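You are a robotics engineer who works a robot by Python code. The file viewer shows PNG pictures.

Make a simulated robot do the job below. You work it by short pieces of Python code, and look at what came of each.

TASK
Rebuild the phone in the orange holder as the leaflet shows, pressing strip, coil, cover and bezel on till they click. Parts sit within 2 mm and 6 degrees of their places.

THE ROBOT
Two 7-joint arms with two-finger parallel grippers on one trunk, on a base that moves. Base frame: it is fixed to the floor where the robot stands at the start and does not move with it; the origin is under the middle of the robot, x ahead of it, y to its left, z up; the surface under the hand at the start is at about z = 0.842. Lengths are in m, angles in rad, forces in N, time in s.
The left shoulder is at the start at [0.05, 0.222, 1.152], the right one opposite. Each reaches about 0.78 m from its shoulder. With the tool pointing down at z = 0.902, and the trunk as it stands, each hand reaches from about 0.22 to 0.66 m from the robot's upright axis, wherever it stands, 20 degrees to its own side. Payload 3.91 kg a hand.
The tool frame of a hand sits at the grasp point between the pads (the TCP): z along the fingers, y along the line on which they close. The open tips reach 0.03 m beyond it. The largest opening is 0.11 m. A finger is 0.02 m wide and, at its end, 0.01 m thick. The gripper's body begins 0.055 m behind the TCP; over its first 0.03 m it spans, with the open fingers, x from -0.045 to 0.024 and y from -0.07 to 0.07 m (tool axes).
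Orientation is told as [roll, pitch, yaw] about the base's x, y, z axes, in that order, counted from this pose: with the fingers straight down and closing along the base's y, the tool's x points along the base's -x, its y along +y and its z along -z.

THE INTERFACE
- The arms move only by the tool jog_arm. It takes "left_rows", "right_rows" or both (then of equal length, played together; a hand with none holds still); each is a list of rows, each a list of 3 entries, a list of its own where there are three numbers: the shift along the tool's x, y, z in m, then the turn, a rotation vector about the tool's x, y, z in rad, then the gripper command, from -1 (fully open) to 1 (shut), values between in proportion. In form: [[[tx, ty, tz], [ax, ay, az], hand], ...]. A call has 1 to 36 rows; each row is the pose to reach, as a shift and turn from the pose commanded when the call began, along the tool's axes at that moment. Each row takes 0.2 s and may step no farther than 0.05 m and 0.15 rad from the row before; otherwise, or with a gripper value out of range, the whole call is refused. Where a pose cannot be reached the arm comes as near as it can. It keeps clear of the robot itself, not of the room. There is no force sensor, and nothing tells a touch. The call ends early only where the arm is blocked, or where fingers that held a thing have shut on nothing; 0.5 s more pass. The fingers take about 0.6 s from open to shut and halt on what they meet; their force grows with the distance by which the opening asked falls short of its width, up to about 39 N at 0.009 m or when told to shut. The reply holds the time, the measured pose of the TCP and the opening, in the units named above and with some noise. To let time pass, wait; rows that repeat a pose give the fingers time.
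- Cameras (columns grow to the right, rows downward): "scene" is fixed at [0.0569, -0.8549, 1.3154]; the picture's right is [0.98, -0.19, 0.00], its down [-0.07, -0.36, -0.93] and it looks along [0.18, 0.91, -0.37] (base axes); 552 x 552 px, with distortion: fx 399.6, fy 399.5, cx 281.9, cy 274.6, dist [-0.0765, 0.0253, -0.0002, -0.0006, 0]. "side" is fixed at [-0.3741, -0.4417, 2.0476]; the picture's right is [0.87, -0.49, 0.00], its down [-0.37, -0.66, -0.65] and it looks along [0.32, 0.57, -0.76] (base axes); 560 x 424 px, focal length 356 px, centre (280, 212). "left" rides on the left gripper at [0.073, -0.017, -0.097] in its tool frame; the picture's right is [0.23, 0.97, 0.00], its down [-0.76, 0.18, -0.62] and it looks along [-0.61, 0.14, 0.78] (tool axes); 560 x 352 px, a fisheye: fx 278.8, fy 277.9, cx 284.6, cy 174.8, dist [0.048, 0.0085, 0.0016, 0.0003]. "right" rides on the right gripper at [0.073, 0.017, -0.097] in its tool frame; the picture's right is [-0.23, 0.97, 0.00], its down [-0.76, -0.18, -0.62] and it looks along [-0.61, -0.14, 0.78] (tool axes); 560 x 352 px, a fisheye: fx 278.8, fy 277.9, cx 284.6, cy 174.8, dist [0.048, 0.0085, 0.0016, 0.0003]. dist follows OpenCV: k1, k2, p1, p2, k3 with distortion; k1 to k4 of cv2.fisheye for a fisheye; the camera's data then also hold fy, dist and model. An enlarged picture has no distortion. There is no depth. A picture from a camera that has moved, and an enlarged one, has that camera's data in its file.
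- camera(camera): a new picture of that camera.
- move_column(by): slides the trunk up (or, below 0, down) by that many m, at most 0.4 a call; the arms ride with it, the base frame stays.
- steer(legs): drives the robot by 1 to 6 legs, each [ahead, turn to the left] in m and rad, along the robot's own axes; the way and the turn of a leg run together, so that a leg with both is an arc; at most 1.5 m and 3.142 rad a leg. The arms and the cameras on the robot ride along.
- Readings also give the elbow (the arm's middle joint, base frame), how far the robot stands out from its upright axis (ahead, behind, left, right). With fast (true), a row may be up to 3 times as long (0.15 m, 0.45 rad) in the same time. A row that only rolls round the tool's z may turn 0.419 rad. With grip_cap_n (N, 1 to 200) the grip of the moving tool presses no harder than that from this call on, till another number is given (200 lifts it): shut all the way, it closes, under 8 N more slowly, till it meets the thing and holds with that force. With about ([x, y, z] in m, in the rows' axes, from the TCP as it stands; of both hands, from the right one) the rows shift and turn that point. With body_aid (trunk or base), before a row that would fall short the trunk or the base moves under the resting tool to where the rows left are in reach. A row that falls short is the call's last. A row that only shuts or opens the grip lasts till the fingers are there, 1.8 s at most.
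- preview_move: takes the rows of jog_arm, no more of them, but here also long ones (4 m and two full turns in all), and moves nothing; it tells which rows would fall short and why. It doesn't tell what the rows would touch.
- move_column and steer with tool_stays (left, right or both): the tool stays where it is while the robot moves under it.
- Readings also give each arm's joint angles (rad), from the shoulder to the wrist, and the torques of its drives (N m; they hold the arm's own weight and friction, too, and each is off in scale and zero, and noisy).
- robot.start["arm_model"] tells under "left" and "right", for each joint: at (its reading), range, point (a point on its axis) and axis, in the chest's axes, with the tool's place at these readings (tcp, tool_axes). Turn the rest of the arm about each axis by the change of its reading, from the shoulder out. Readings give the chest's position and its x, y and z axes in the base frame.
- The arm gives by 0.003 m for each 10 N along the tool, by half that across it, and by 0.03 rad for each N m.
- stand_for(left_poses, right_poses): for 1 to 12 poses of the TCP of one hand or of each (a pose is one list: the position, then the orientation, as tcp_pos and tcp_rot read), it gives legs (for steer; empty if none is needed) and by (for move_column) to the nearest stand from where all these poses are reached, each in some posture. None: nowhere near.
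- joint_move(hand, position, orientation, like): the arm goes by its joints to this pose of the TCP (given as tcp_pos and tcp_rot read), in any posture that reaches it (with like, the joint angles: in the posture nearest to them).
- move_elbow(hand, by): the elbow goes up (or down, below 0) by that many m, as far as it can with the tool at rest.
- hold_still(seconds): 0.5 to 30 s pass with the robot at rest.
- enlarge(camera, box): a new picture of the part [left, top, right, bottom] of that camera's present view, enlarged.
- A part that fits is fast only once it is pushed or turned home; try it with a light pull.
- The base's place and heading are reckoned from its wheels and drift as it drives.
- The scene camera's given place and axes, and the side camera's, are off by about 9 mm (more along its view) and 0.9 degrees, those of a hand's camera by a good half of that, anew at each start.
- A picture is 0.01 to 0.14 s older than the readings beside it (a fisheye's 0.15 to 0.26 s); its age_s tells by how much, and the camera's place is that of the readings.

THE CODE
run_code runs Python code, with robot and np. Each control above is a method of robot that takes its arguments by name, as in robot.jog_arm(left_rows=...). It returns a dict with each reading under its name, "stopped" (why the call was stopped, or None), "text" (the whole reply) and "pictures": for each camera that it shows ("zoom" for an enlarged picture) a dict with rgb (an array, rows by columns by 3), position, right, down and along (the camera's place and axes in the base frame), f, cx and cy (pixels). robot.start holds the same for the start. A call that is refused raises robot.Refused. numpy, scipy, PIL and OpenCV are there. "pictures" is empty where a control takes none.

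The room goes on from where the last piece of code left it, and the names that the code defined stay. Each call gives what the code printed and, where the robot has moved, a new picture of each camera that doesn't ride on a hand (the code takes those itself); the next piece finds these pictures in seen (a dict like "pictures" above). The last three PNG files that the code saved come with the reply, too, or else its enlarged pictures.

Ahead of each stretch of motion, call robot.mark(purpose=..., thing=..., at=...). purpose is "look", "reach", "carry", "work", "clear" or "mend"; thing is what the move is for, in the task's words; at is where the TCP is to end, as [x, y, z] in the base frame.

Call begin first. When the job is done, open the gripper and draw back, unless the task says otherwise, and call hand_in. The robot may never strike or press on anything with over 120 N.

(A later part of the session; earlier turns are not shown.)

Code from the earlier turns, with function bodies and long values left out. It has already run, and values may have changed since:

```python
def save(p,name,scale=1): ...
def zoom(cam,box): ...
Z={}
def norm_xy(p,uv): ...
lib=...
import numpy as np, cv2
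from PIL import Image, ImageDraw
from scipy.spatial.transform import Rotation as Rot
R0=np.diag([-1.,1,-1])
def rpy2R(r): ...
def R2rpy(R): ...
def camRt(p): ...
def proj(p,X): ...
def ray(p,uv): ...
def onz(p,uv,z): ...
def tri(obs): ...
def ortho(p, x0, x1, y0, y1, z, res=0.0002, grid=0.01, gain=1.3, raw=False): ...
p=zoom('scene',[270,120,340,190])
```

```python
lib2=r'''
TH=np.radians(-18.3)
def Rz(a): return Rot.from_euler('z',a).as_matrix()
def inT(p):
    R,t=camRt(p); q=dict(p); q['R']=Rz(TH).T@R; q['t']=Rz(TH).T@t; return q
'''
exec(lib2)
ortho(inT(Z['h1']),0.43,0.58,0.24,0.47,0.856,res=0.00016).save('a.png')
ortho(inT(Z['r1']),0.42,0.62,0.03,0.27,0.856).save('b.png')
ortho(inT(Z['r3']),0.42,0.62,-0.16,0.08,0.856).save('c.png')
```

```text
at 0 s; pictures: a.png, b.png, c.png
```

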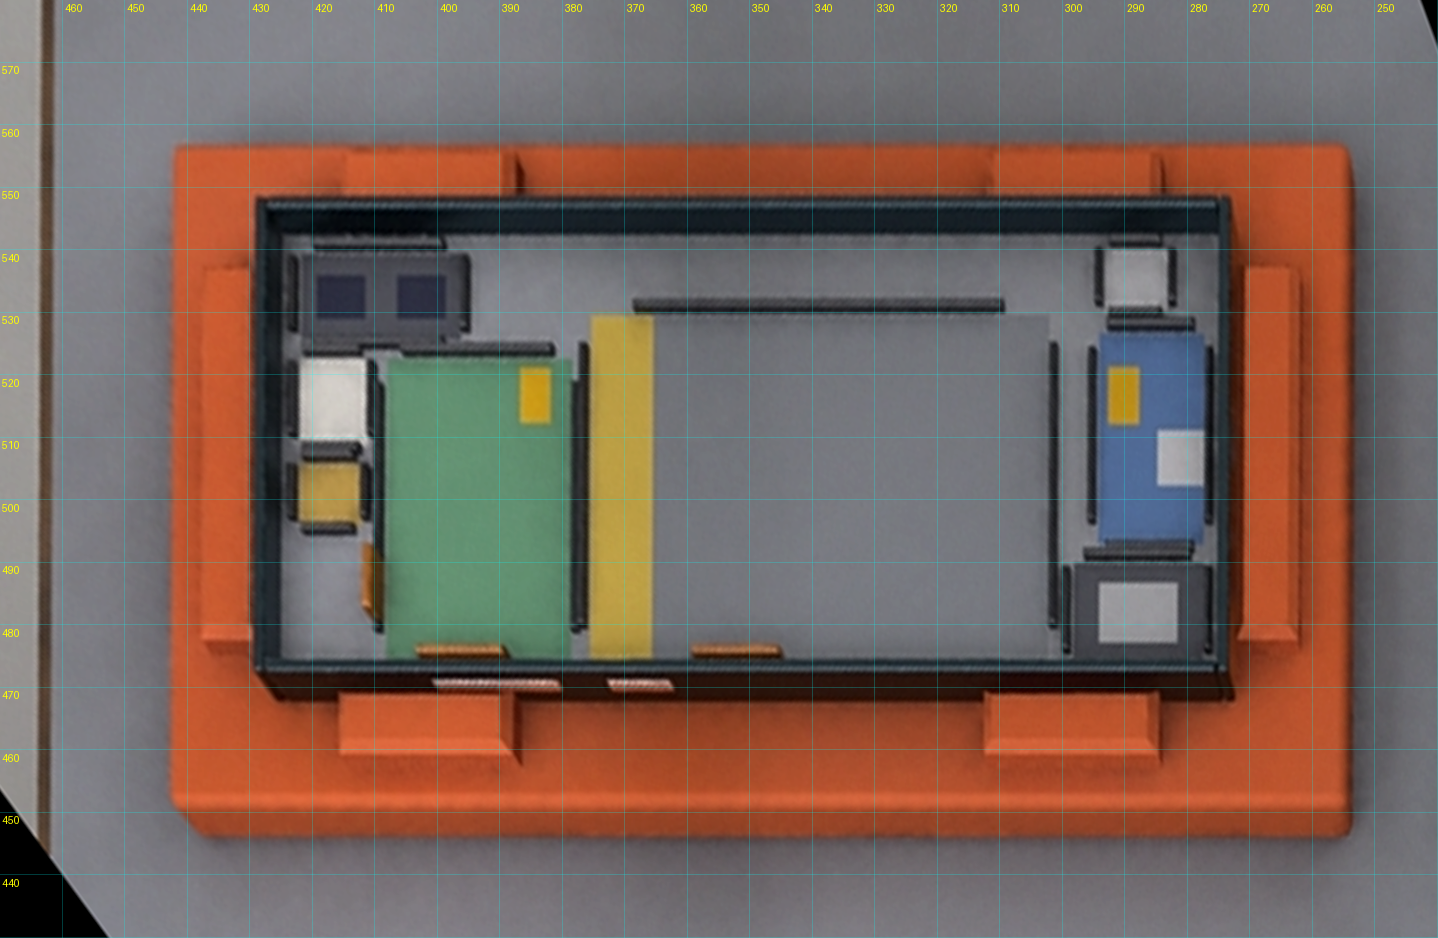

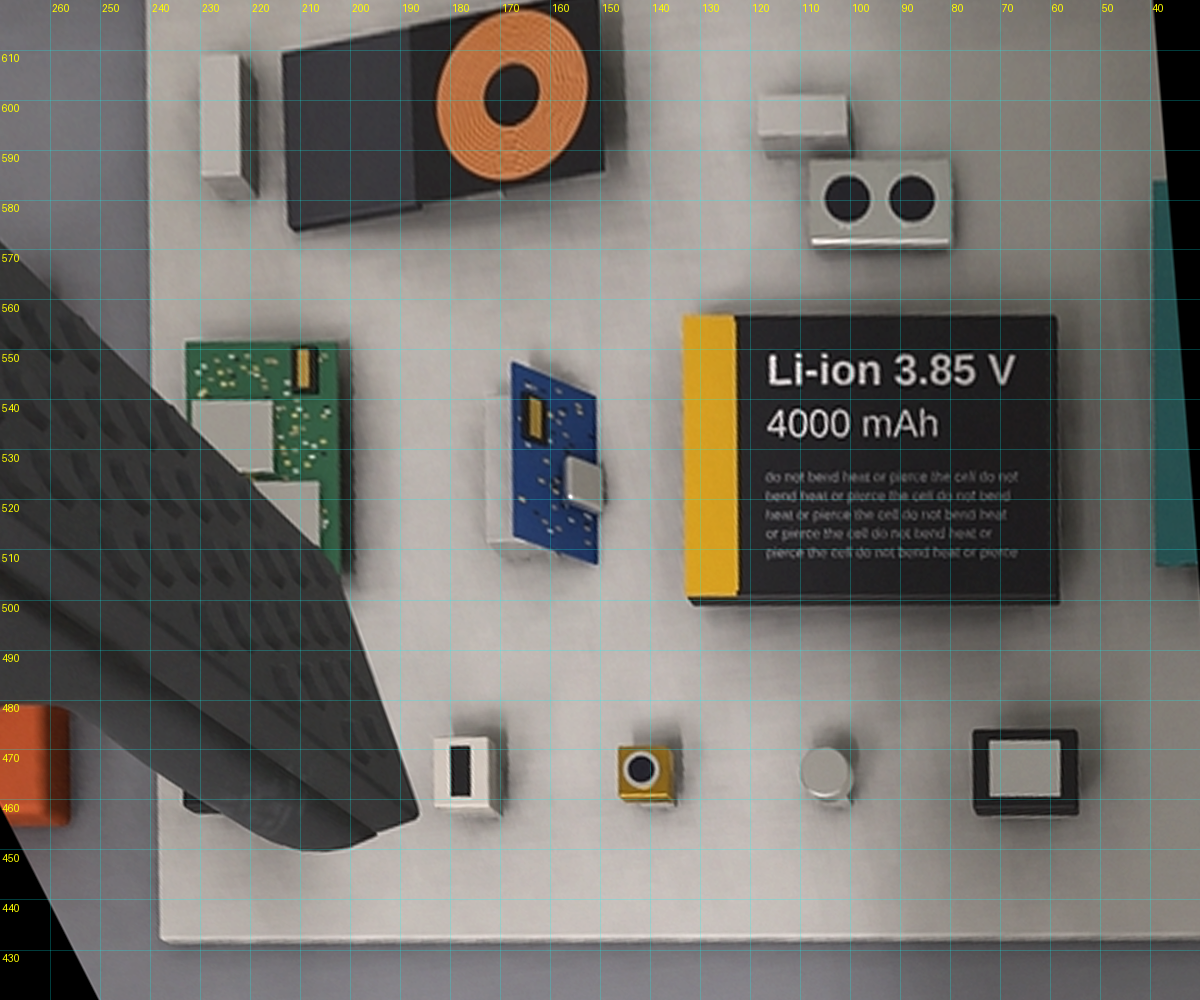

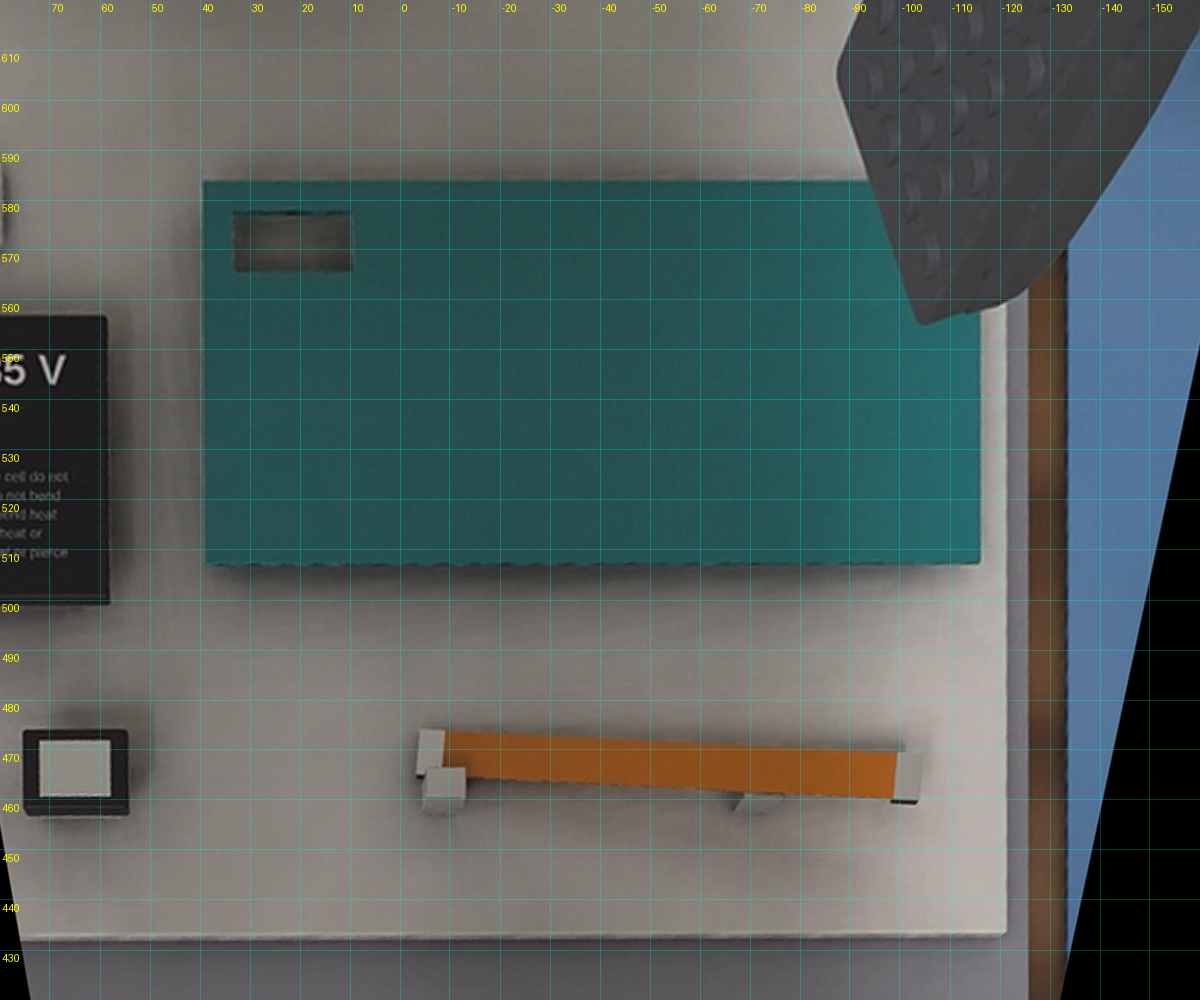

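```python
import time
for i in range(4):
    t0=time.time(); r=robot.camera(camera='left'); print(list(r.keys()) if i==0 else '', r['text'][:200], r['pictures']['left']['position'], r['pictures']['left']['along'], time.time()-t0)
full={c:robot.camera(camera=c)['pictures'][c] for c in ('scene','side','left','right')}
for c in full: print(c,{k:v for k,v in full[c].items() if k!='rgb'})
def T2B(X): return np.asarray(X,float)@Rz(TH).T
def B2T(X): return np.asarray(X,float)@Rz(TH)
def zoom_at(cam,XT,size=93,fresh=False):
    if fresh or cam in('left','right'): full[cam]=robot.camera(camera=cam)['pictures'][cam]
    p=full[cam]; uv=proj(p,T2B(XT)); h,w=p['rgb'].shape[:2]
    sy=size if cam!='side' else int(size*424/560)
    l=int(np.clip(round(uv[0]-size/2),0,w-size)); t=int(np.clip(round(uv[1]-sy/2),0,h-sy))
    return zoom(cam,[l,t,l+size,t+sy])
t0=time.time()
p=zoom_at('scene',[0.5,0.40,0.856],30); print(p['f'],time.time()-t0); save(p,'a.png',2)
p=zoom_at('left',[0.5,0.39,0.856],50); print(p['f']); save(p,'b.png',2)
```

```text
['stopped', 'text', 'taken', 'pictures'] taken [0.2274 0.1428 1.2874] [ 0.6071  0.1401 -0.7821] 1.389589786529541
 taken [0.2274 0.1428 1.2874] [ 0.6071  0.1401 -0.7821] 1.1957926750183105
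 taken [0.2274 0.1428 1.2874] [ 0.6071  0.1401 -0.7821] 0.43422555923461914
 taken [0.2274 0.1428 1.2874] [ 0.6071  0.1401 -0.7821] 0.4701552391052246
scene {'position': array([ 0.0569, -0.8549,  1.3154]), 'right': array([ 0.9817, -0.1906,  0.    ]), 'down': array([-0.0697, -0.359 , -0.9307]), 'along': array([ 0.1774,  0.9137, -0.3657]), 'f': 399.6, 'cx': 281.9, 'cy': 274.6, 'fy': 399.5, 'dist': array([-0.0765,  0.0253, -0.0002, -0.0006,  0.    ]), 'model': 'radial', 'age_s': 0.091}
side {'position': array([-0.3741, -0.4417,  2.0476]), 'right': array([ 0.8691, -0.4946,  0.    ]), 'down': array([-0.3737, -0.6568, -0.6549]), 'along': array([ 0.3239,  0.5692, -0.7557]), 'f': 356.2, 'cx': 280.0, 'cy': 212.0, 'age_s': 0.082}
left {'position': array([0.2274, 0.1428, 1.2874]), 'right': array([-0.2261,  0.9741, -0.001 ]), 'down': array([0.7618, 0.1775, 0.623 ]), 'along': array([ 0.6071,  0.1401, -0.7821]), 'f': 278.8, 'cx': 284.6, 'cy': 174.8, 'fy': 277.9, 'dist': array([0.048 , 0.0085, 0.0016, 0.0003]), 'model': 'fisheye', 'age_s': 0.229}
right {'position': array([ 0.3184, -0.0837,  1.2067]), 'right': array([0.2272, 0.9739, 0.0007]), 'down': array([ 0.7616, -0.178 ,  0.6231]), 'along': array([ 0.607 , -0.1411, -0.7821]), 'f': 278.8, 'cx': 284.6, 'cy': 174.8, 'fy': 277.9, 'dist': array([0.048 , 0.0085, 0.0016, 0.0003]), 'model': 'fisheye', 'age_s': 0.216}
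5895.0 0.6436605453491211
2089.0
at 0 s; pictures: a.png, b.png
```

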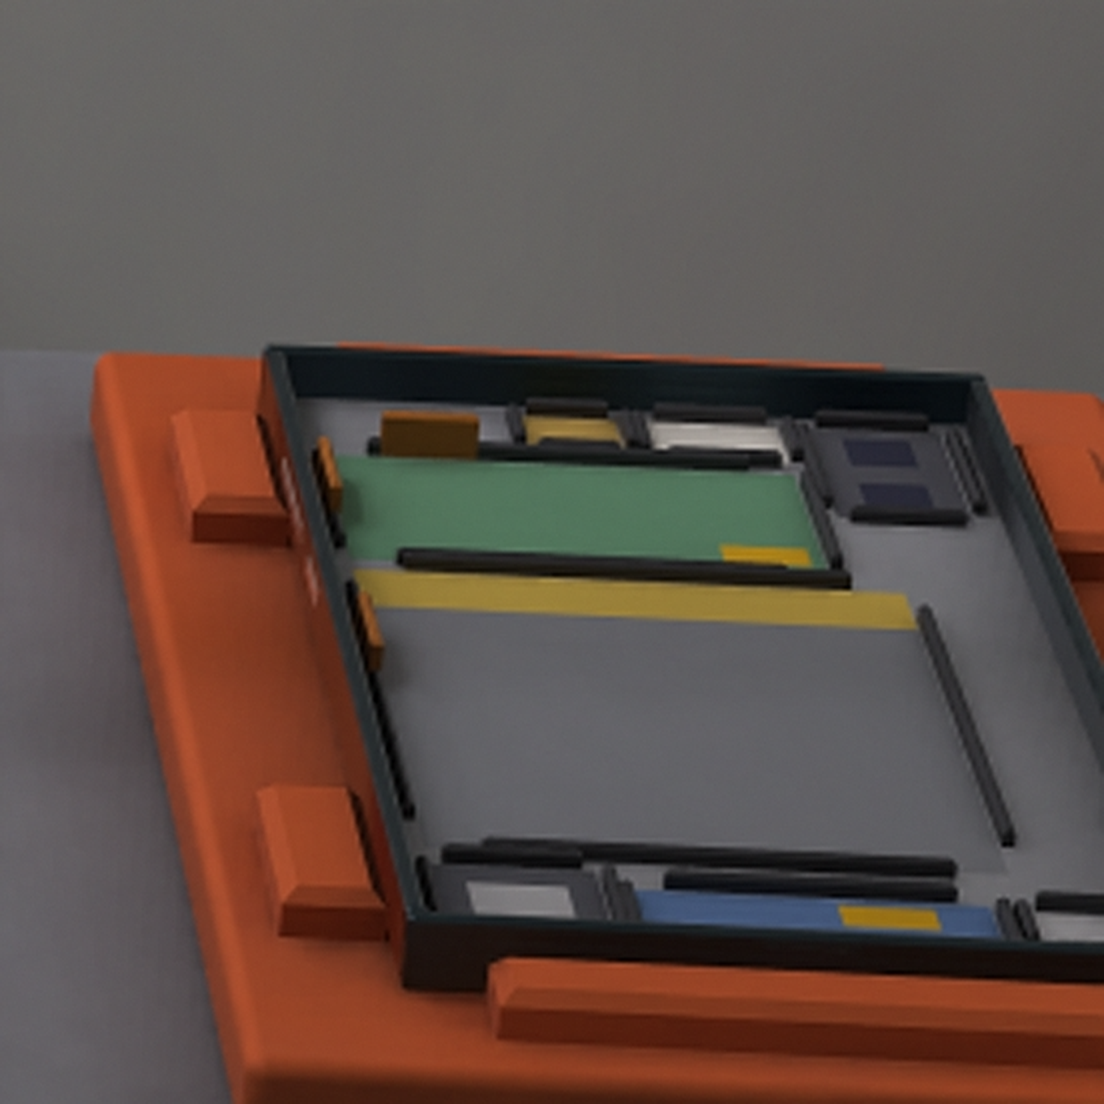

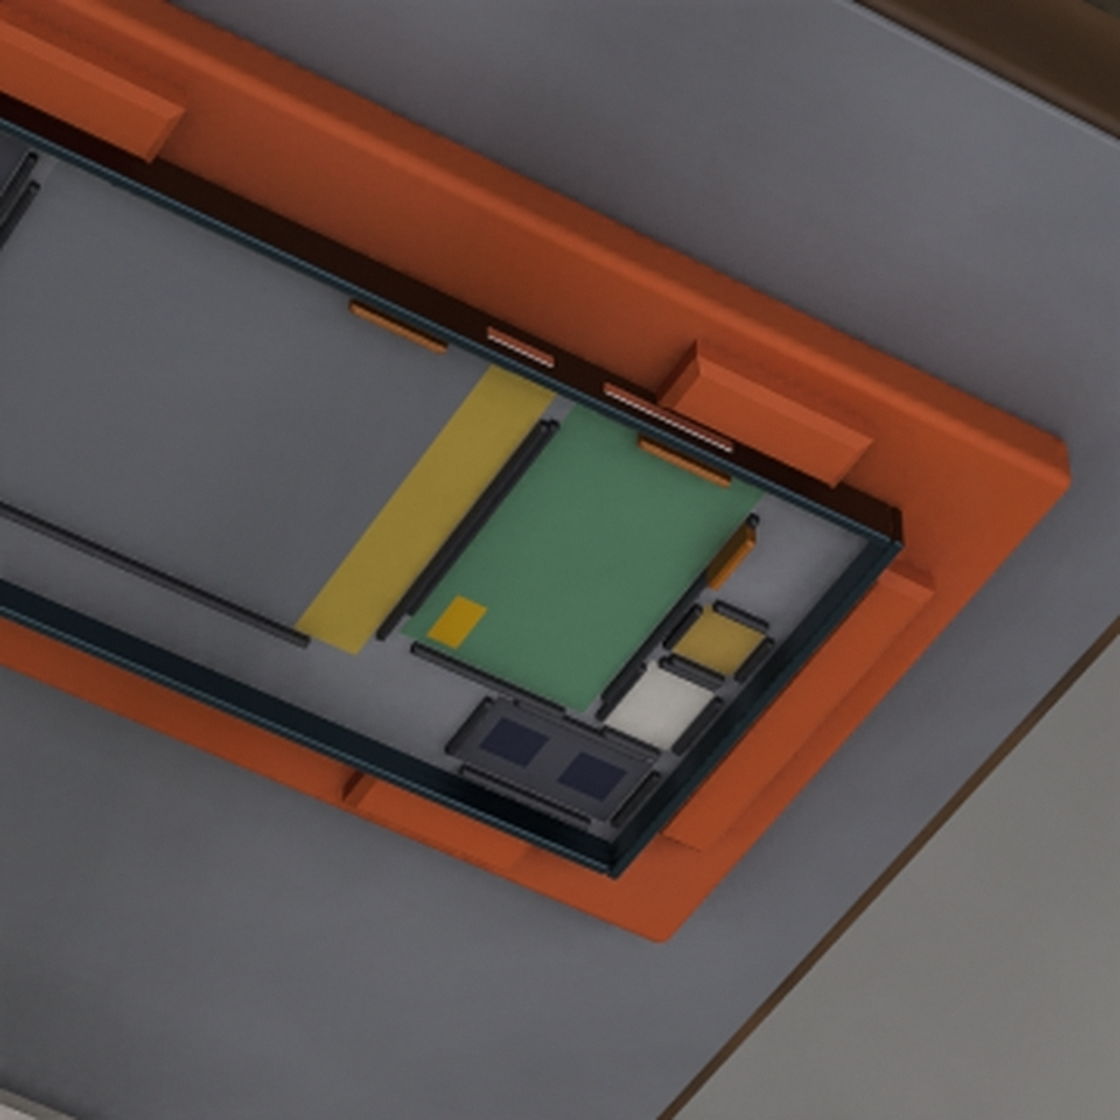

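```python
from scipy.optimize import least_squares
O={
's1':(2,dict(matFL=(88,652),f00=(299,508),f10=(724,526),f01=(224,209),f11=(601,224),ypb=(551,508),ear=(298,765),fc=(320,858),vib=(343,967),rl1=(272,639),rl0=(279,670),mc=(757,722),bc=(740,832),b01=(547,899),b11=(903,918),c01=(943,753),u01=(590,805),u11=(802,815))),
's2':(2,dict(spk=(215,605),z1=(860,588),z0=(878,623),cc=(870,389),c01=(711,319),c11=(890,326),c10=(996,422),c00=(796,414),matFR=(968,280),v01=(486,714),v11=(951,742),b00=(420,643),b10=(755,659),st1=(300,868))),
's3':(2,dict(v00=(542,798),v10=(1019,831),matNL=(100,840),st0=(255,695))),
'r1':(2.5,dict(matFL=(1291,435),matFR=(901,1317),spk=(222,543),vib=(453,559),fc=(664,581),ear=(869,597),b01=(562,757),b11=(499,1013),b00=(157,724),b10=(124,985),bc=(672,937),u01=(729,827),u11=(681,988),u00=(650,798),u10=(605,952),mc=(888,997),z1=(312,1096),z0=(250,1091),cc=(610,1197),c01=(855,1113),c11=(809,1241),c10=(507,1267),c00=(540,1135))),
'r3':(2.5,dict(matNL=(94,241),v00=(209,701),v01=(1113,773),v11=(1081,1127),st0=(258,460),st1=(862,542))),
'h1':(2.5,dict(matFL=(301,143),rl0=(31,235),rl1=(107,272),f00=(398,472),f10=(222,767),f01=(1161,829),f11=(951,1078),ypb=(378,686))),
'h2':(2.5,dict(matFL=(1088,420),matFR=(717,1124),vib=(226,198),rl0=(844,504),rl1=(914,538),mc=(677,797),c01=(664,897),c11=(614,1014))),
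'd1':(2.5,dict(matFL=(304,604),rl1=(440,610),rl0=(461,650),ear=(515,757),fc=(572,865),vib=(628,981),mc=(738,624),bc=(780,764),b01=(709,873),b11=(903,842),cc=(989,714),ypb=(521,384),u01=(694,760),u11=(812,742),u00=(701,823),u10=(818,803))),
}
camof={'s':'scene','r':'right','h':'left','d':'side','f':'scene'}
cams=['scene','side','left','right']
def adj(p,d):
    q=inT(p); q['R']=Rot.from_rotvec(d[3:]).as_matrix()@q['R']; q['t']=q['t']+d[:3]; return q
names=sorted({n for k in O for n in O[k][1]})
names=[n for n in names if len({k[0] for k in O if n in O[k][1]})>1]
X0=np.array([tri([(inT(Z[k]),np.array(O[k][1][n])/O[k][0]) for k in O if n in O[k][1]])[0] for n in names])
tl=np.array([0.3014,0.1605,1.1905]); tr=np.array([0.391,-0.0998,1.109])
known=[('fl',np.array([316,904])/2,tl+[-.01,.055,-.03]),('fl',np.array([427,901])/2,tl+[.01,.055,-.03]),
('r1',np.array([933,549])/2.5,tr+[-.01,.055,-.03]),('r1',np.array([927,822])/2.5,tr+[.01,.055,-.03]),
('r3',np.array([318,943])/2.5,tr+[-.01,-.055,-.03]),('r3',np.array([437,1172])/2.5,tr+[.01,-.055,-.03]),
('h2',np.array([645,118])/2.5,tl+[-.01,-.055,-.03]),('h2',np.array([649,468])/2.5,tl+[.01,-.055,-.03])]
def res(x):
    d=x[:24].reshape(4,6); X=x[24:].reshape(-1,3); r=[]
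    for k in O:
        q=adj(Z[k],d[cams.index(camof[k[0]])])
        ns=[n for n in O[k][1] if n in names]
        r+=list(((proj(q,X[[names.index(n) for n in ns]])-np.array([O[k][1][n] for n in ns])/O[k][0])/0.6).ravel())
    for k,uv,P in known: r+=list((proj(adj(Z[k],d[cams.index(camof[k[0]])]),B2T(P))-uv)/3)
    r+=list((d/np.array([[.009]*3+[.016]*3]*2+[[.004]*3+[.008]*3]*2)).ravel())
    for g in (['matFL','matFR','matNL'],['f00','f01','f10','f11'],['v00','v01','v11']):
        z=X[[names.index(n) for n in g],2]; r+=list((z-z.mean())/0.0002)
    return np.array(r)
s=least_squares(res,np.r_[np.zeros(24),X0.ravel()],loss='soft_l1',x_scale=0.001)
D0=s.x[:24].reshape(4,6); print(D0); print(np.sqrt(np.mean(s.fun**2)),np.abs(s.fun).max())
P0=dict(zip(names,s.x[24:].reshape(-1,3)))
for n in names: print(n,np.round(P0[n]*1000,1))
for k,uv,P in known: print(k,proj(adj(Z[k],D0[cams.index(camof[k[0]])]),B2T(P))-uv)
store={}
for n,X in dict(strip=[.467,-.055,.85],cov0=[.53,-.06,.855],cov1=[.55,.02,.855],bez=[.57,.10,.85],coil=[.58,.19,.85],blue=[.50,.16,.85],spk=[.49,.08,.855],hold=[.5,.37,.856]).items():
    store['R_'+n]=zoom_at('right',X,80)
for n,X in dict(top=[.51,.39,.856],bot=[.51,.30,.856],mb=[.51,.22,.856],coil=[.58,.21,.85],strip=[.5,-.05,.85]).items():
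    store['L_'+n]=zoom_at('left',X,64)
for n,X in dict(ph=[.51,.35,.856],a=[.5,.17,.856],b=[.57,.14,.85],c=[.48,.06,.85],d=[.47,-.06,.85],e=[.55,-.05,.85]).items():
    store['S_'+n]=zoom_at('scene',X,60)
print({k:v['f'] for k,v in store.items()})
```

```text
[[ 0.0066 -0.0035  0.0009 -0.0076  0.0043  0.0008]
 [-0.0016 -0.0085  0.0067 -0.0012 -0.0035  0.0042]
 [ 0.0024 -0.0001 -0.0004  0.0065 -0.0015  0.0023]
 [ 0.002  -0.0011 -0.0002 -0.0093  0.01   -0.0089]]
0.5557415787471089 3.3729550521814153
b00 [499.7  52.4 852.3]
b01 [500.3 126.6 853.1]
b10 [556.   52.5 852.8]
b11 [556.4 127.  852.8]
bc [535.8 156.6 852.4]
c00 [580.5 140.1 857.6]
c01 [579.6 209.3 843.9]
c10 [616.8 141.3 857.4]
c11 [614.7 210.3 843.9]
cc [598.6 160.  853.9]
ear [465.3 172.  853.3]
f00 [475.8 277.4 855.8]
f01 [475.7 432.8 855.8]
f10 [552.2 277.4 855.9]
f11 [552.5 433.4 855.8]
fc [465.2 135.9 853.8]
matFL [435.6 239.2 841.4]
matFR [636.8 239.3 841.4]
matNL [ 435.  -132.6  841.3]
mc [546.5 203.2 851.1]
rl0 [465.5 207.8 854.4]
rl1 [465.5 221.  854.4]
spk [465.2  59.5 853.6]
st0 [ 462.3 -107.3  855.1]
st1 [471.8 -12.3 844.4]
u00 [511.6 148.  843.1]
u01 [511.8 160.6 854. ]
u10 [545.4 147.6 843.8]
u11 [546.3 160.7 854.1]
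v00 [ 507.5 -124.   849.8]
v01 [507.9  32.9 849.8]
v11 [584.7  32.9 849.8]
vib [465.   99.7 852.6]
ypb [524.2 294.9 850.5]
z0 [584.1  82.  845.4]
z1 [583.9  95.  845.5]
fl [-0.5753 -1.3993]
fl [-0.4582 -1.754 ]
r1 [-2.0933 -0.7173]
r1 [-1.3342  2.8768]
r3 [ 0.3689 -1.9094]
r3 [2.4966 0.4823]
h2 [ 0.6101 -2.4627]
h2 [-0.2154  2.8081]
{'R_strip': 1660.2, 'R_cov0': 1772.9, 'R_cov1': 1890.5, 'R_bez': 1884.9, 'R_coil': 1750.6, 'R_blue': 1698.4, 'R_spk': 1800.9, 'R_hold': 1159.5, 'L_top': 2089.0, 'L_bot': 2089.0, 'L_mb': 2089.0, 'L_coil': 2089.0, 'L_strip': 1276.4, 'S_ph': 3605.7, 'S_a': 3585.4, 'S_b': 3540.3, 'S_c': 3580.3, 'S_d': 3560.2, 'S_e': 3506.0}
at 0 s; pictures: 064_zoom.png, 065_zoom.png, 066_zoom.png
```

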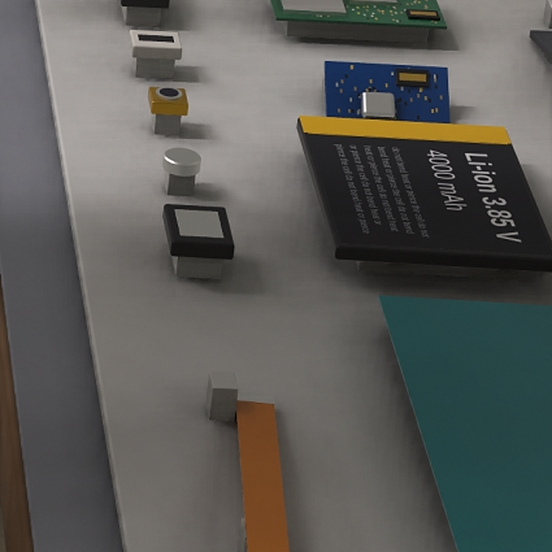

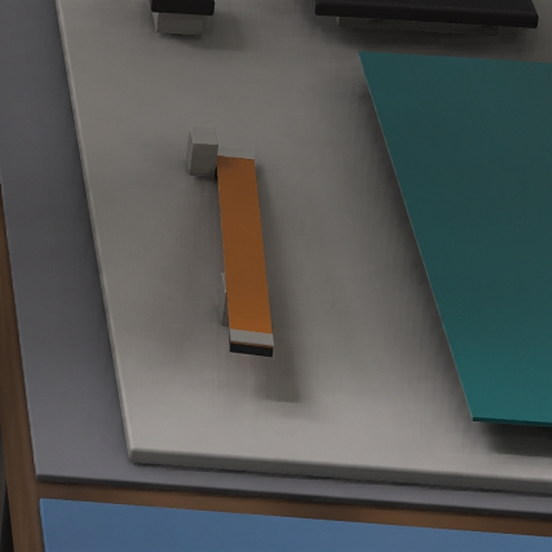

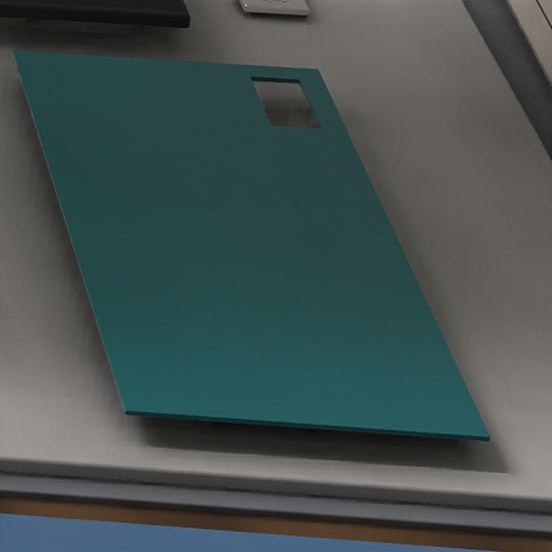

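```python
lib3=r'''
def plane(p,o,ex,ey,w,h,res=0.0001,grid=0.005,gain=1.4,raw=False,lab=None,gamma=1.0):
    # centre o; picture right=ex, up=ey
    o,ex,ey=[np.asarray(a,float) for a in (o,ex,ey)]
    nx,ny=int(round(w/res)),int(round(h/res))
    a=(np.arange(nx)+.5-nx/2)*res; b=-(np.arange(ny)+.5-ny/2)*res
    A,B=np.meshgrid(a,b); uv=proj(p,o+A[...,None]*ex+B[...,None]*ey)-0.5
    im=cv2.remap(p['rgb'],uv[...,0].astype('f'),uv[...,1].astype('f'),cv2.INTER_CUBIC)
    if raw: return im
    im=Image.fromarray((255*(im/255.*gain).clip(0,1)**gamma).astype('uint8')); d=ImageDraw.Draw(im,'RGBA')
    if grid:
        a0,b0=(o@ex,o@ey) if lab is None else lab
        for g in np.arange(np.ceil((a0-w/2)/grid),(a0+w/2)/grid):
            u=(g*grid-a0)/res+nx/2; d.line([(u,0),(u,ny)],fill=(0,255,255,55)); d.text((u+2,2),'%g'%round(g*grid*1000,1),fill=(255,255,0,255))
        for g in np.arange(np.ceil((b0-h/2)/grid),(b0+h/2)/grid):
            v=ny/2-(g*grid-b0)/res; d.line([(0,v),(nx,v)],fill=(0,255,255,55)); d.text((2,v+1),'%g'%round(g*grid*1000,1),fill=(255,255,0,255))
    return im
def top(p,o,w,h,**k): return plane(p,np.array(o)/1000,[0,-1,0],[1,0,0],w/1000,h/1000,**k)
def elev(p,o,w,h,**k): return plane(p,np.array(o)/1000,[1,0,0],[0,0,1],w/1000,h/1000,**k)
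def sidev(p,o,w,h,**k): return plane(p,np.array(o)/1000,[0,-1,0],[0,0,1],w/1000,h/1000,**k)
def sheet(ims,cols,name):
    w=max(i.width for i in ims)+4;h=max(i.height for i in ims)+4
    S=Image.new('RGB',(w*cols,h*((len(ims)+cols-1)//cols)))
    for n,i in enumerate(ims): S.paste(i,(n%cols*w,n//cols*h))
    S.save(name)
'''
exec(lib3)
S=lambda k: adj(store[k],D0[{'S':0,'L':2,'R':3}[k[0]]])
kw=dict(res=0.00007,grid=0.002)
sheet([elev(S('S_a'),[465,131,848],32,24,**kw),elev(S('S_a'),[465,167,848],32,24,**kw),elev(S('S_a'),[465,201.5,848],32,24,**kw),
elev(S('S_c'),[465,95,848],32,24,**kw),elev(S('S_c'),[465,49,848],32,24,**kw),elev(S('S_c'),[510,52.4,848],32,24,**kw),
elev(S('S_a'),[510,197,848],32,24,**kw),elev(S('S_a'),[545,197,848],32,24,**kw),elev(S('S_b'),[586,74.5,848],32,24,**kw)],3,'a.png')
kw=dict(res=0.00007,grid=0.002)
sheet([elev(S('S_ph'),[514,v,853],90,18,**kw) for v in (431.5,414,382,277.4)],1,'b.png')
sheet([top(S('L_top'),[514,393,850.3],90,90,res=0.00012),top(S('L_bot'),[514,313,850.3],90,90,res=0.00012)],2,'c.png')
```

```text
at 0 s; pictures: a.png, b.png, c.png
```

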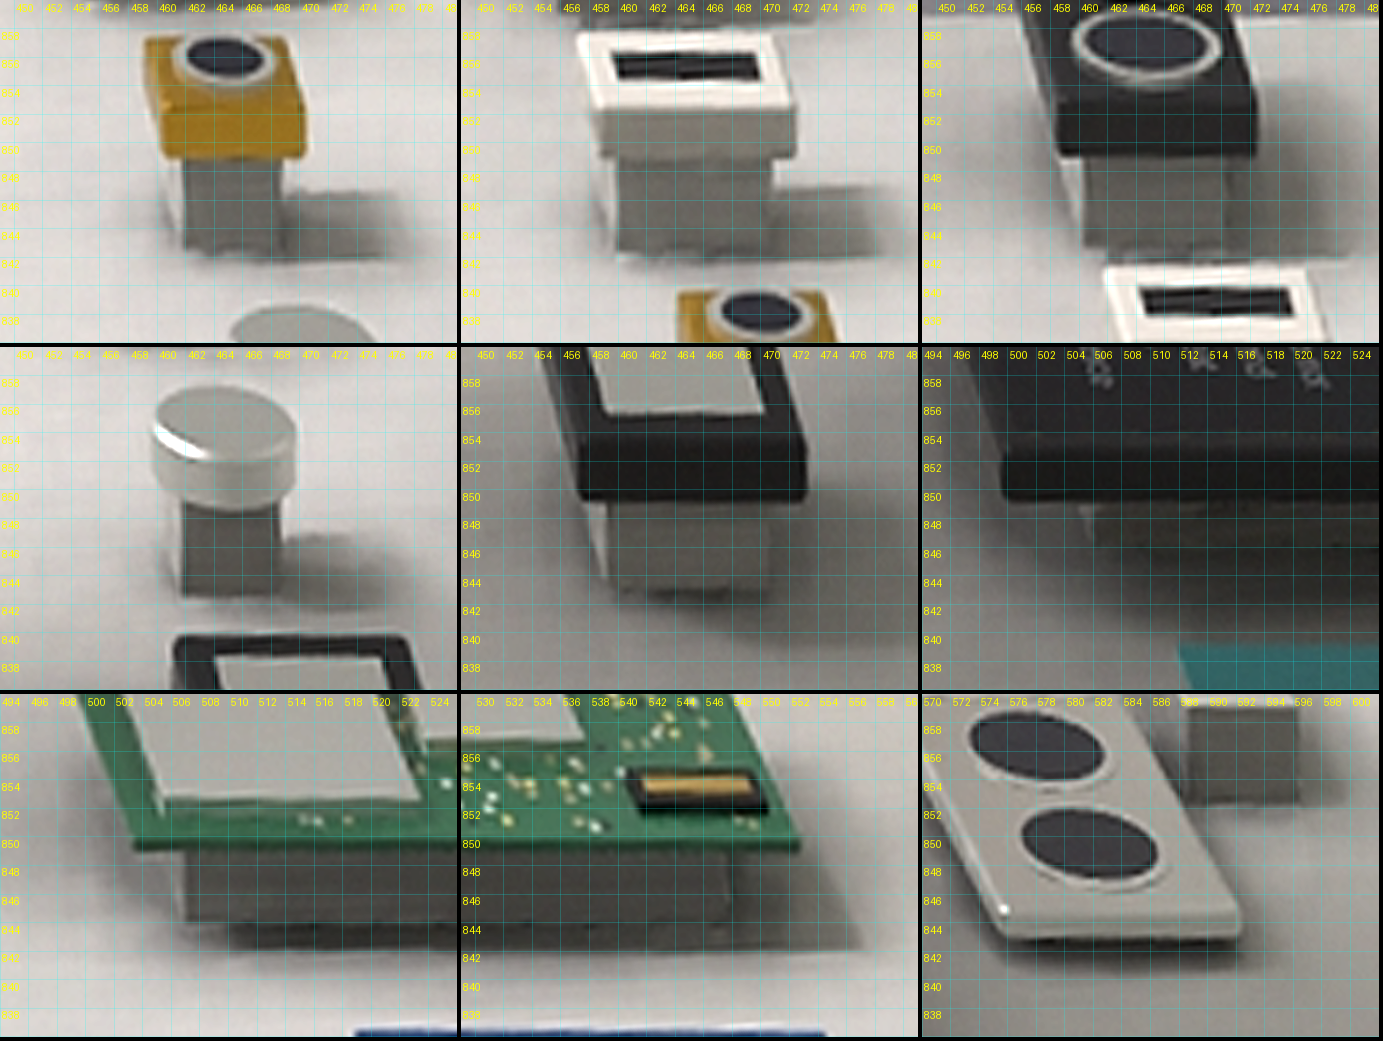

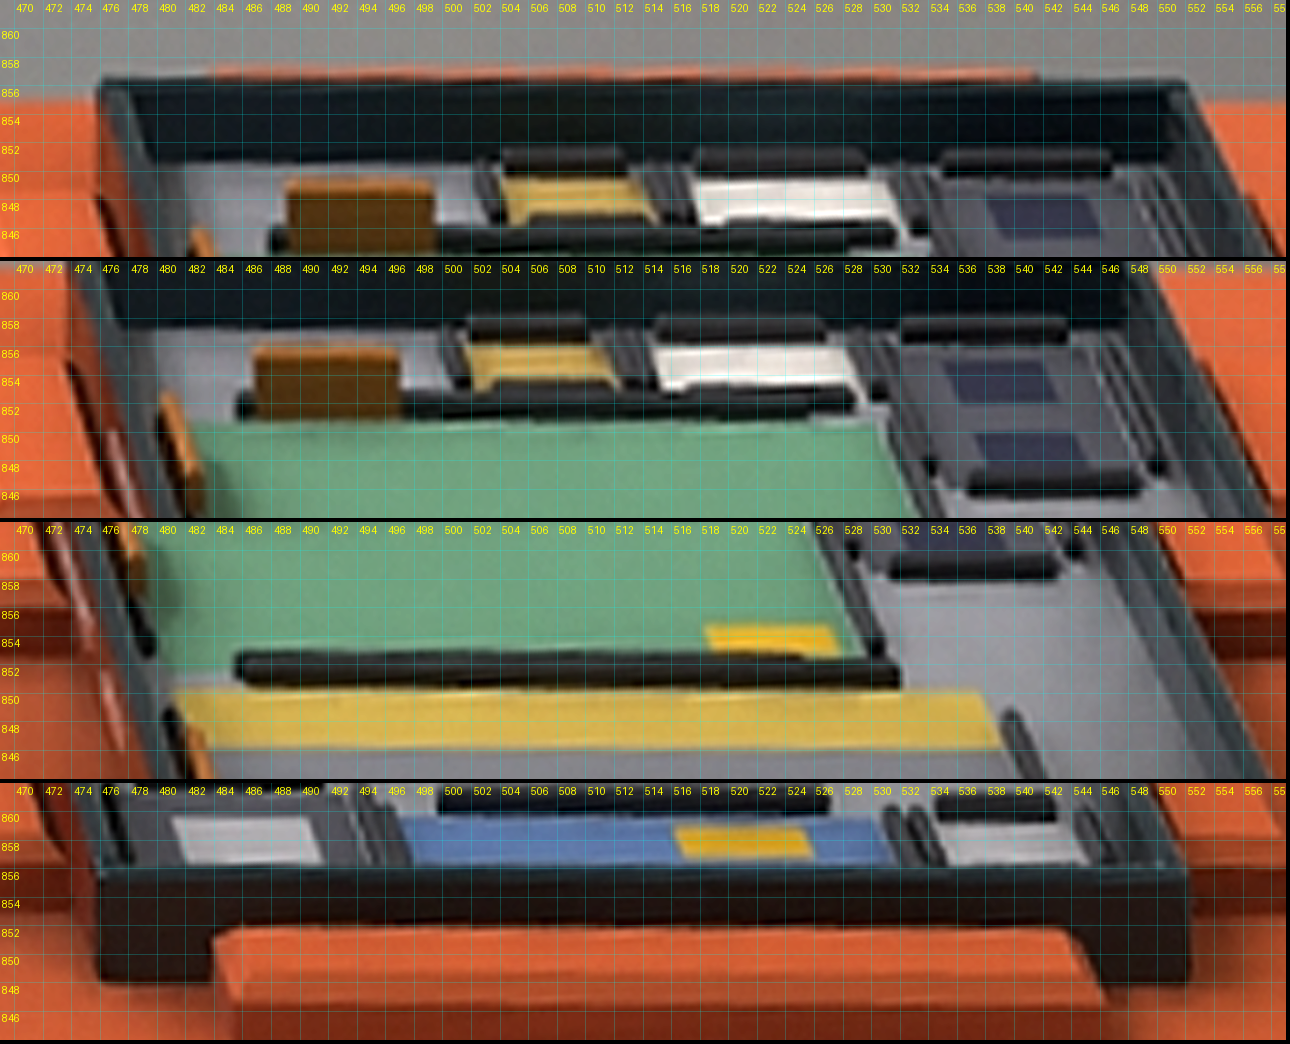

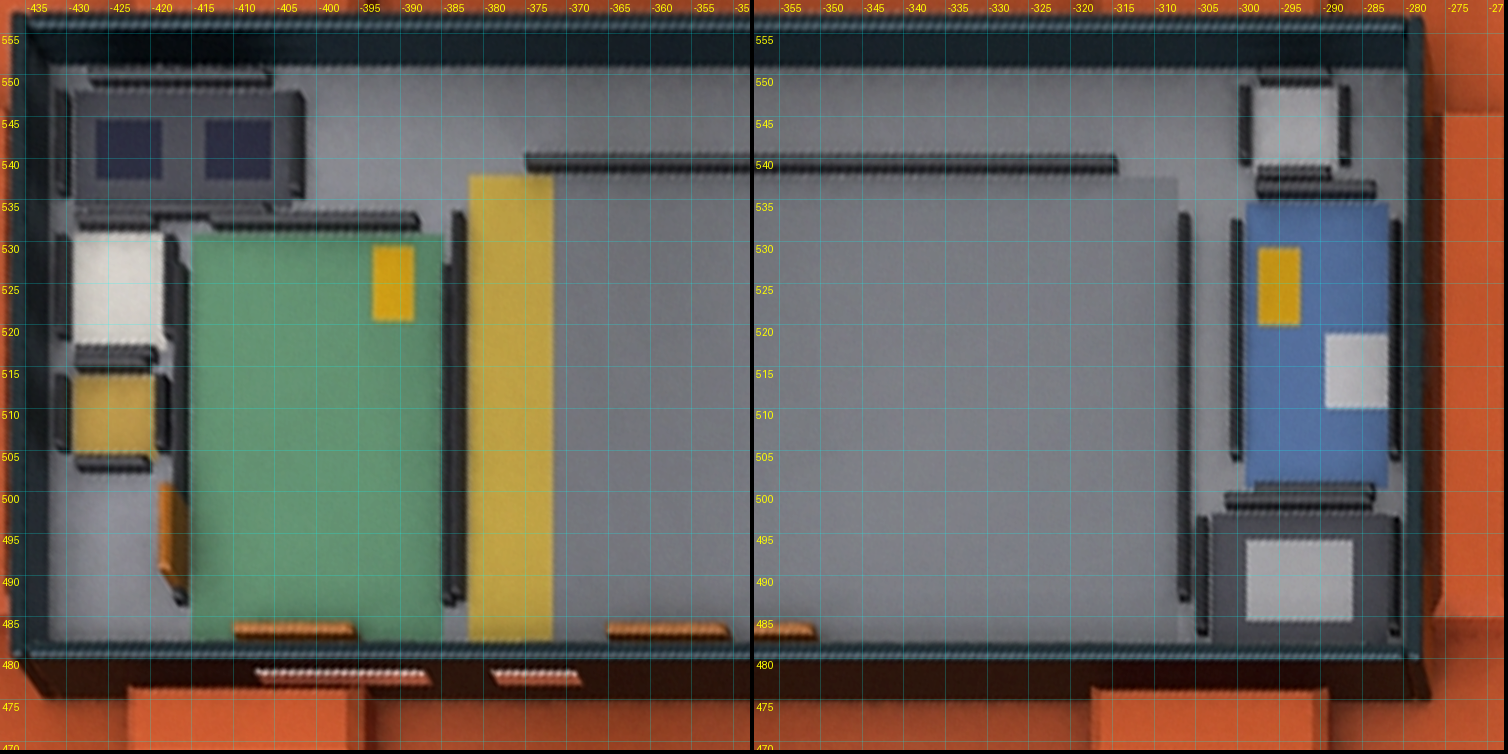

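```python
lib4=r'''
from scipy.spatial.transform import Slerp
def toolR(yaw=90,tilt=0,roll=0):
    # in T frame; yaw 90: fingers close along u, camera on the -v side. tilt: about +u (deg), roll: about +v
    return Rot.from_euler('z',yaw-90,degrees=True).as_matrix()@Rot.from_euler('y',roll,degrees=True).as_matrix()@Rot.from_euler('x',tilt,degrees=True).as_matrix()@Rz(np.pi/2)@R0
def gcmd(w): return float(np.clip(1-2*w/110.,-1,1))
def meas(r,h='left'): return B2T(r[h+'_tcp_pos']),Rz(TH).T@rpy2R(r[h+'_tcp_rot'])
def tip(P,R): return (P+R[:,2]*0.03)*1000
def path(P,R,g,wps,vmax=0.04,wmax=0.13,blend=0.012,nmin=2):
    # wps: list of (tip mm, R or None, opening mm or None); smooth rows through them
    pts=[tip(P,R)/1000];Rs=[R];gs=[g]
    for w in wps:
        pts.append(np.array(w[0],float)/1000);Rs.append(Rs[-1] if w[1] is None else w[1]);gs.append(gs[-1] if w[2] is None else w[2])
    L=[max(np.linalg.norm(pts[i+1]-pts[i])/vmax,Rot.from_matrix(Rs[i].T@Rs[i+1]).magnitude()/wmax,1e-3) for i in range(len(wps))]
    s=np.r_[0,np.cumsum(L)]; pts=np.array(pts); sl=Slerp(s,Rot.from_matrix(Rs))
    n=max(nmin,int(np.ceil(s[-1]+2))); ta=min(2.,n/2); v=s[-1]/(n-ta)
    out=[]
    for k in range(1,n+1):
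        x=v*k*k/(2*ta) if k<ta else (s[-1]-v*(n-k)**2/(2*ta) if k>n-ta else v*(k-ta/2))
        x=min(max(x,0),s[-1]); b=min(blend/vmax,x,s[-1]-x); xs=np.linspace(x-b,x+b,9)
        p=np.array([np.interp(xs,s,pts[:,j]).mean() for j in range(3)]); Rk=sl(x).as_matrix()
        out.append((p-Rk[:,2]*0.03,Rk,float(np.interp(x,s,gs))))
    return out
def torows(c,poses):
    P,R,_=c
    return [[[float(a) for a in R.T@(p-P)],[float(a) for a in Rot.from_matrix(R.T@Rk).as_rotvec()],gcmd(g)] for p,Rk,g in poses]
def pose(t,R,g): return (np.array(t,float)/1000-R[:,2]*0.03,R,g)
def play(poses,right=None,**kw):
    global last
    a=dict(left_rows=torows(CMD['left'],poses))
    if right: a['right_rows']=torows(CMD['right'],right)
    r=robot.jog_arm(**a,**kw); last=r
    CMD['left']=poses[-1]
    if right: CMD['right']=right[-1]
    P,R=meas(r); c=CMD['left']; LOG.append((c,P,R,r))
    print('t',r['t'],'stopped',r['stopped'],'cmd tip',np.round(tip(*c[:2]),2),'meas-cmd',np.round(tip(P,R)-tip(*c[:2]),2),'rot(deg)',np.round(np.degrees(Rot.from_matrix(R@c[1].T).as_rotvec()),2),'w',r['left_grip_width'])
    return r
def mark(purpose,thing,poses): robot.mark(purpose=purpose,thing=thing,at=[float(a) for a in T2B(poses[-1][0])])
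'''
exec(lib4)
def bp(t,R): 
    P=pose(t,R,0)[0]; return [float(a) for a in np.r_[T2B(P),R2rpy(Rz(TH)@R)]]
poses=[bp([465,136,851],toolR()),bp([541,416,856],toolR()),bp([546,-45,848],toolR()),bp([467,-60,848],toolR(tilt=-6)),bp([598,175,849],toolR(tilt=-11)),bp([529,155,847],toolR(tilt=39)),bp([584,88,843],toolR()),bp([489,292,856],toolR())]
print(robot.stand_for(left_poses=poses)['text'])
print(toolR(tilt=39))
```

```text
legs: [[0.075, 0.0], [0.0, -0.524]]
by: 0.0
[[-0.     -1.      0.    ]
 [-0.7771  0.      0.6293]
 [-0.6293  0.     -0.7771]]
at 0 s; pictures: scene, side
```

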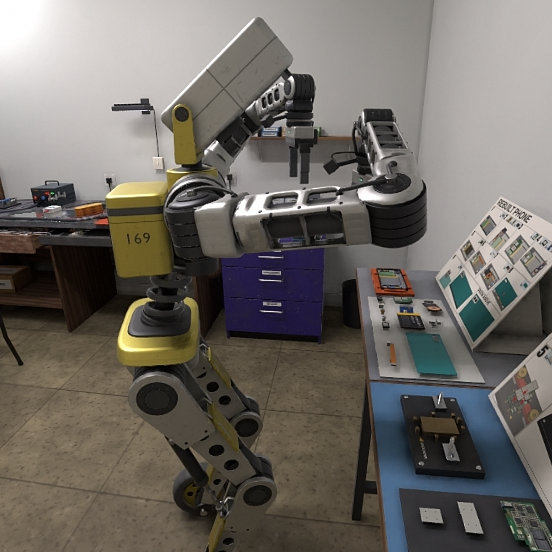

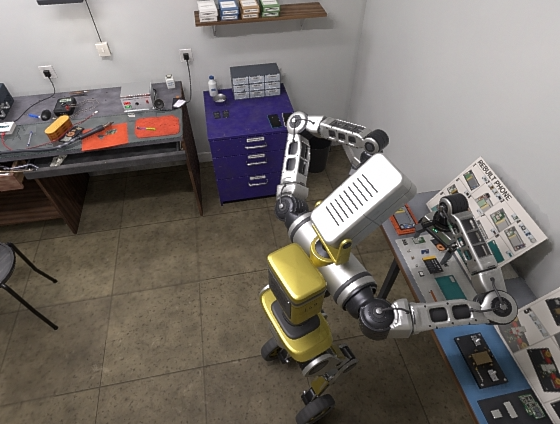

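```python
st=robot.start
P_,R_=np.array(st['left_tcp_pos']),rpy2R(st['left_tcp_rot'])
tg=dict(fc=([465,136,851],toolR()),rc=([541,416,856],toolR()),cov=([546,-45,848],toolR()),strip=([467,-60,848],toolR(tilt=-6)),coil=([598,175,849],toolR(tilt=-11)),blue=([529,155,847],toolR(tilt=39)),bez=([584,88,843],toolR()))
am=st['arm_model']['left']
def fk(q,am=am):
    T=np.eye(4)
    for i in range(7):
        Ri=Rot.from_rotvec(np.array(am['axis'][i])/np.linalg.norm(am['axis'][i])*(q[i]-am['at'][i])).as_matrix(); p=np.array(am['point'][i])
        M=np.eye(4);M[:3,:3]=Ri;M[:3,3]=p-Ri@p;T=T@M
    return T[:3,:3]@am['tcp']+T[:3,3],T[:3,:3]@np.array(am['tool_axes']).T
for n,(t,R) in tg.items():
    ps=pose(np.array(t)-[108,17,0],R,30)
    rr=robot.preview_move(left_rows=torows((P_,R_,0),[pose([357,119,950],toolR(),30),ps]))
    s=least_squares(lambda q:np.r_[(fk(q)[0]+[0,0,1.152]-ps[0])*1000,Rot.from_matrix(fk(q)[1].T@R).as_rotvec()*200,0.3*(q-am['at'])],am['at'],bounds=np.array(am['range']).T)
    print(n,rr['text'][:300].replace('\n',' | '),np.round(s.x,2),np.abs(s.fun[:6]).max().round(2))
```

```text
fc every row is in reach [ 1.66  0.64 -1.96  2.07  1.47 -1.24  3.  ] 0.0
rc every row is in reach [ 1.81  1.18 -2.13  1.64  1.64 -1.23  1.99] 0.0
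cov left hand would fall short: row 2 (row 2: the arm would meet the other arm; short by 0.091 m and 0.0 rad; the last pose is in reach with the trunk moved by 0.05 m; with body_aid the robot looks for a place from which the rows are in reach) [ 1.74 -0.08 -2.1   1.31  1.9  -1.11  2.84] 0.0
strip left hand would fall short: row 2 (row 2: the arm would meet the other arm; short by 0.073 m and 0.035 rad; the last pose is in reach with the trunk moved by 0.05 m; with body_aid the robot looks for a place from which the rows are in reach) [ 2.02 -0.19 -2.33  1.67  2.13 -0.67  3.  ] 0.0
coil every row is in reach [ 1.71  0.64 -2.07  1.54  1.86 -1.02  2.34] 0.0
blue every row is in reach [ 1.72  0.06 -2.23  1.51  1.65 -1.61  2.95] 0.0
bez every row is in reach [ 1.71  0.3  -2.07  1.47  1.76 -1.13  2.66] 0.0
at 0 s; pictures: scene, side
```

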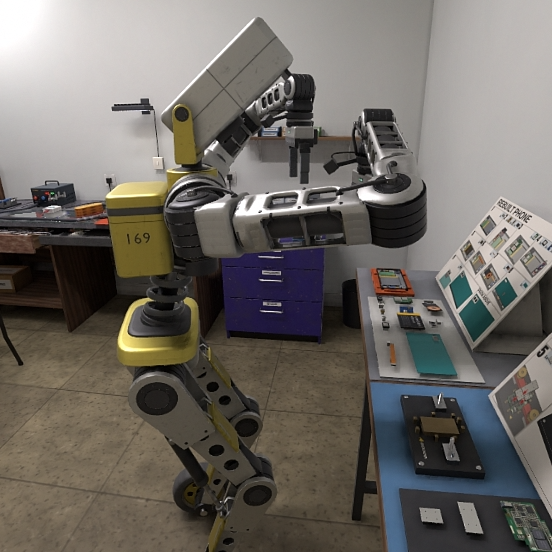

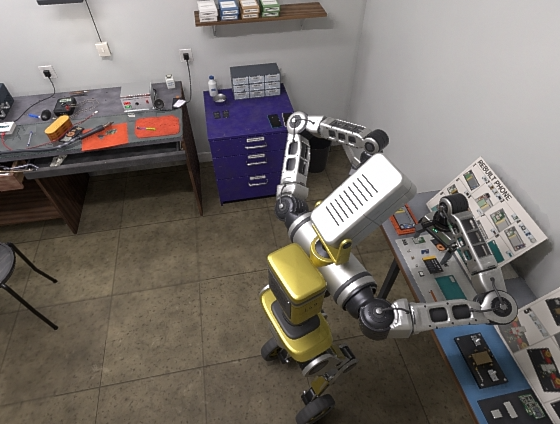

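```python
robot.mark(purpose='reach',thing='front camera',at=[0.402,0.048,1.191])
r=robot.steer(legs=[[0.065,-0.319]]); last=r; print(r['text'])
LOG=[]
CMD={h:(*meas(r,h),110.) for h in ('left','right')}
print(CMD)
p=robot.camera(camera='left')['pictures']['left']; save(p,'a.png',2); print(inT(p)['t'])
```

```text
t: 1.7
left_tcp_pos: [0.3985, 0.0503, 1.1896]
left_tcp_rot: [0.0, 0.001, -0.311]
left_grip_width: 0.1099
left_joint angles: [2.356, 0.805, -1.627, 2.021, 2.292, -1.78, 1.281]
left_joint torques: [8.05, -2.0, 3.82, -3.82, -0.01, 0.02, 0.01]
left_elbow: [0.3892, 0.3262, 1.3053]
right_tcp_pos: [0.4052, -0.225, 1.1081]
right_tcp_rot: [0.0, 0.001, -0.313]
right_grip_width: 0.1101
right_joint angles: [1.712, 0.536, -1.246, 1.82, -1.344, 1.92, -1.796]
right_joint torques: [12.58, -0.34, 4.74, -1.47, 0.17, -0.05, -0.08]
right_elbow: [0.2481, -0.4453, 1.1981]
trunk travel left (down, up): [-0.394, 0.088]
robot x, y, heading: [0.0606, -0.0105, -0.311]
stands out: [0.436, 0.293, 0.483, 0.423]
chest position: [0.0627, -0.0113, 1.1516]
chest axes: [[0.952, -0.306, -0.0002], [0.306, 0.952, 0.0002], [0.0001, -0.0002, 1.0]]
{'left': (array([0.3626, 0.1729, 1.1896]), array([[-1.    , -0.0084, -0.001 ],
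       [-0.0084,  1.    , -0.    ],
       [ 0.001 ,  0.    , -1.    ]]), 110.0), 'right': (array([ 0.4554, -0.0864,  1.1081]), array([[-1.    , -0.0064, -0.001 ],
       [-0.0064,  1.    , -0.    ],
       [ 0.001 ,  0.    , -1.    ]]), 110.0)}
[0.2901 0.1547 1.2875]
at 2 s; pictures: scene, side, a.png
```

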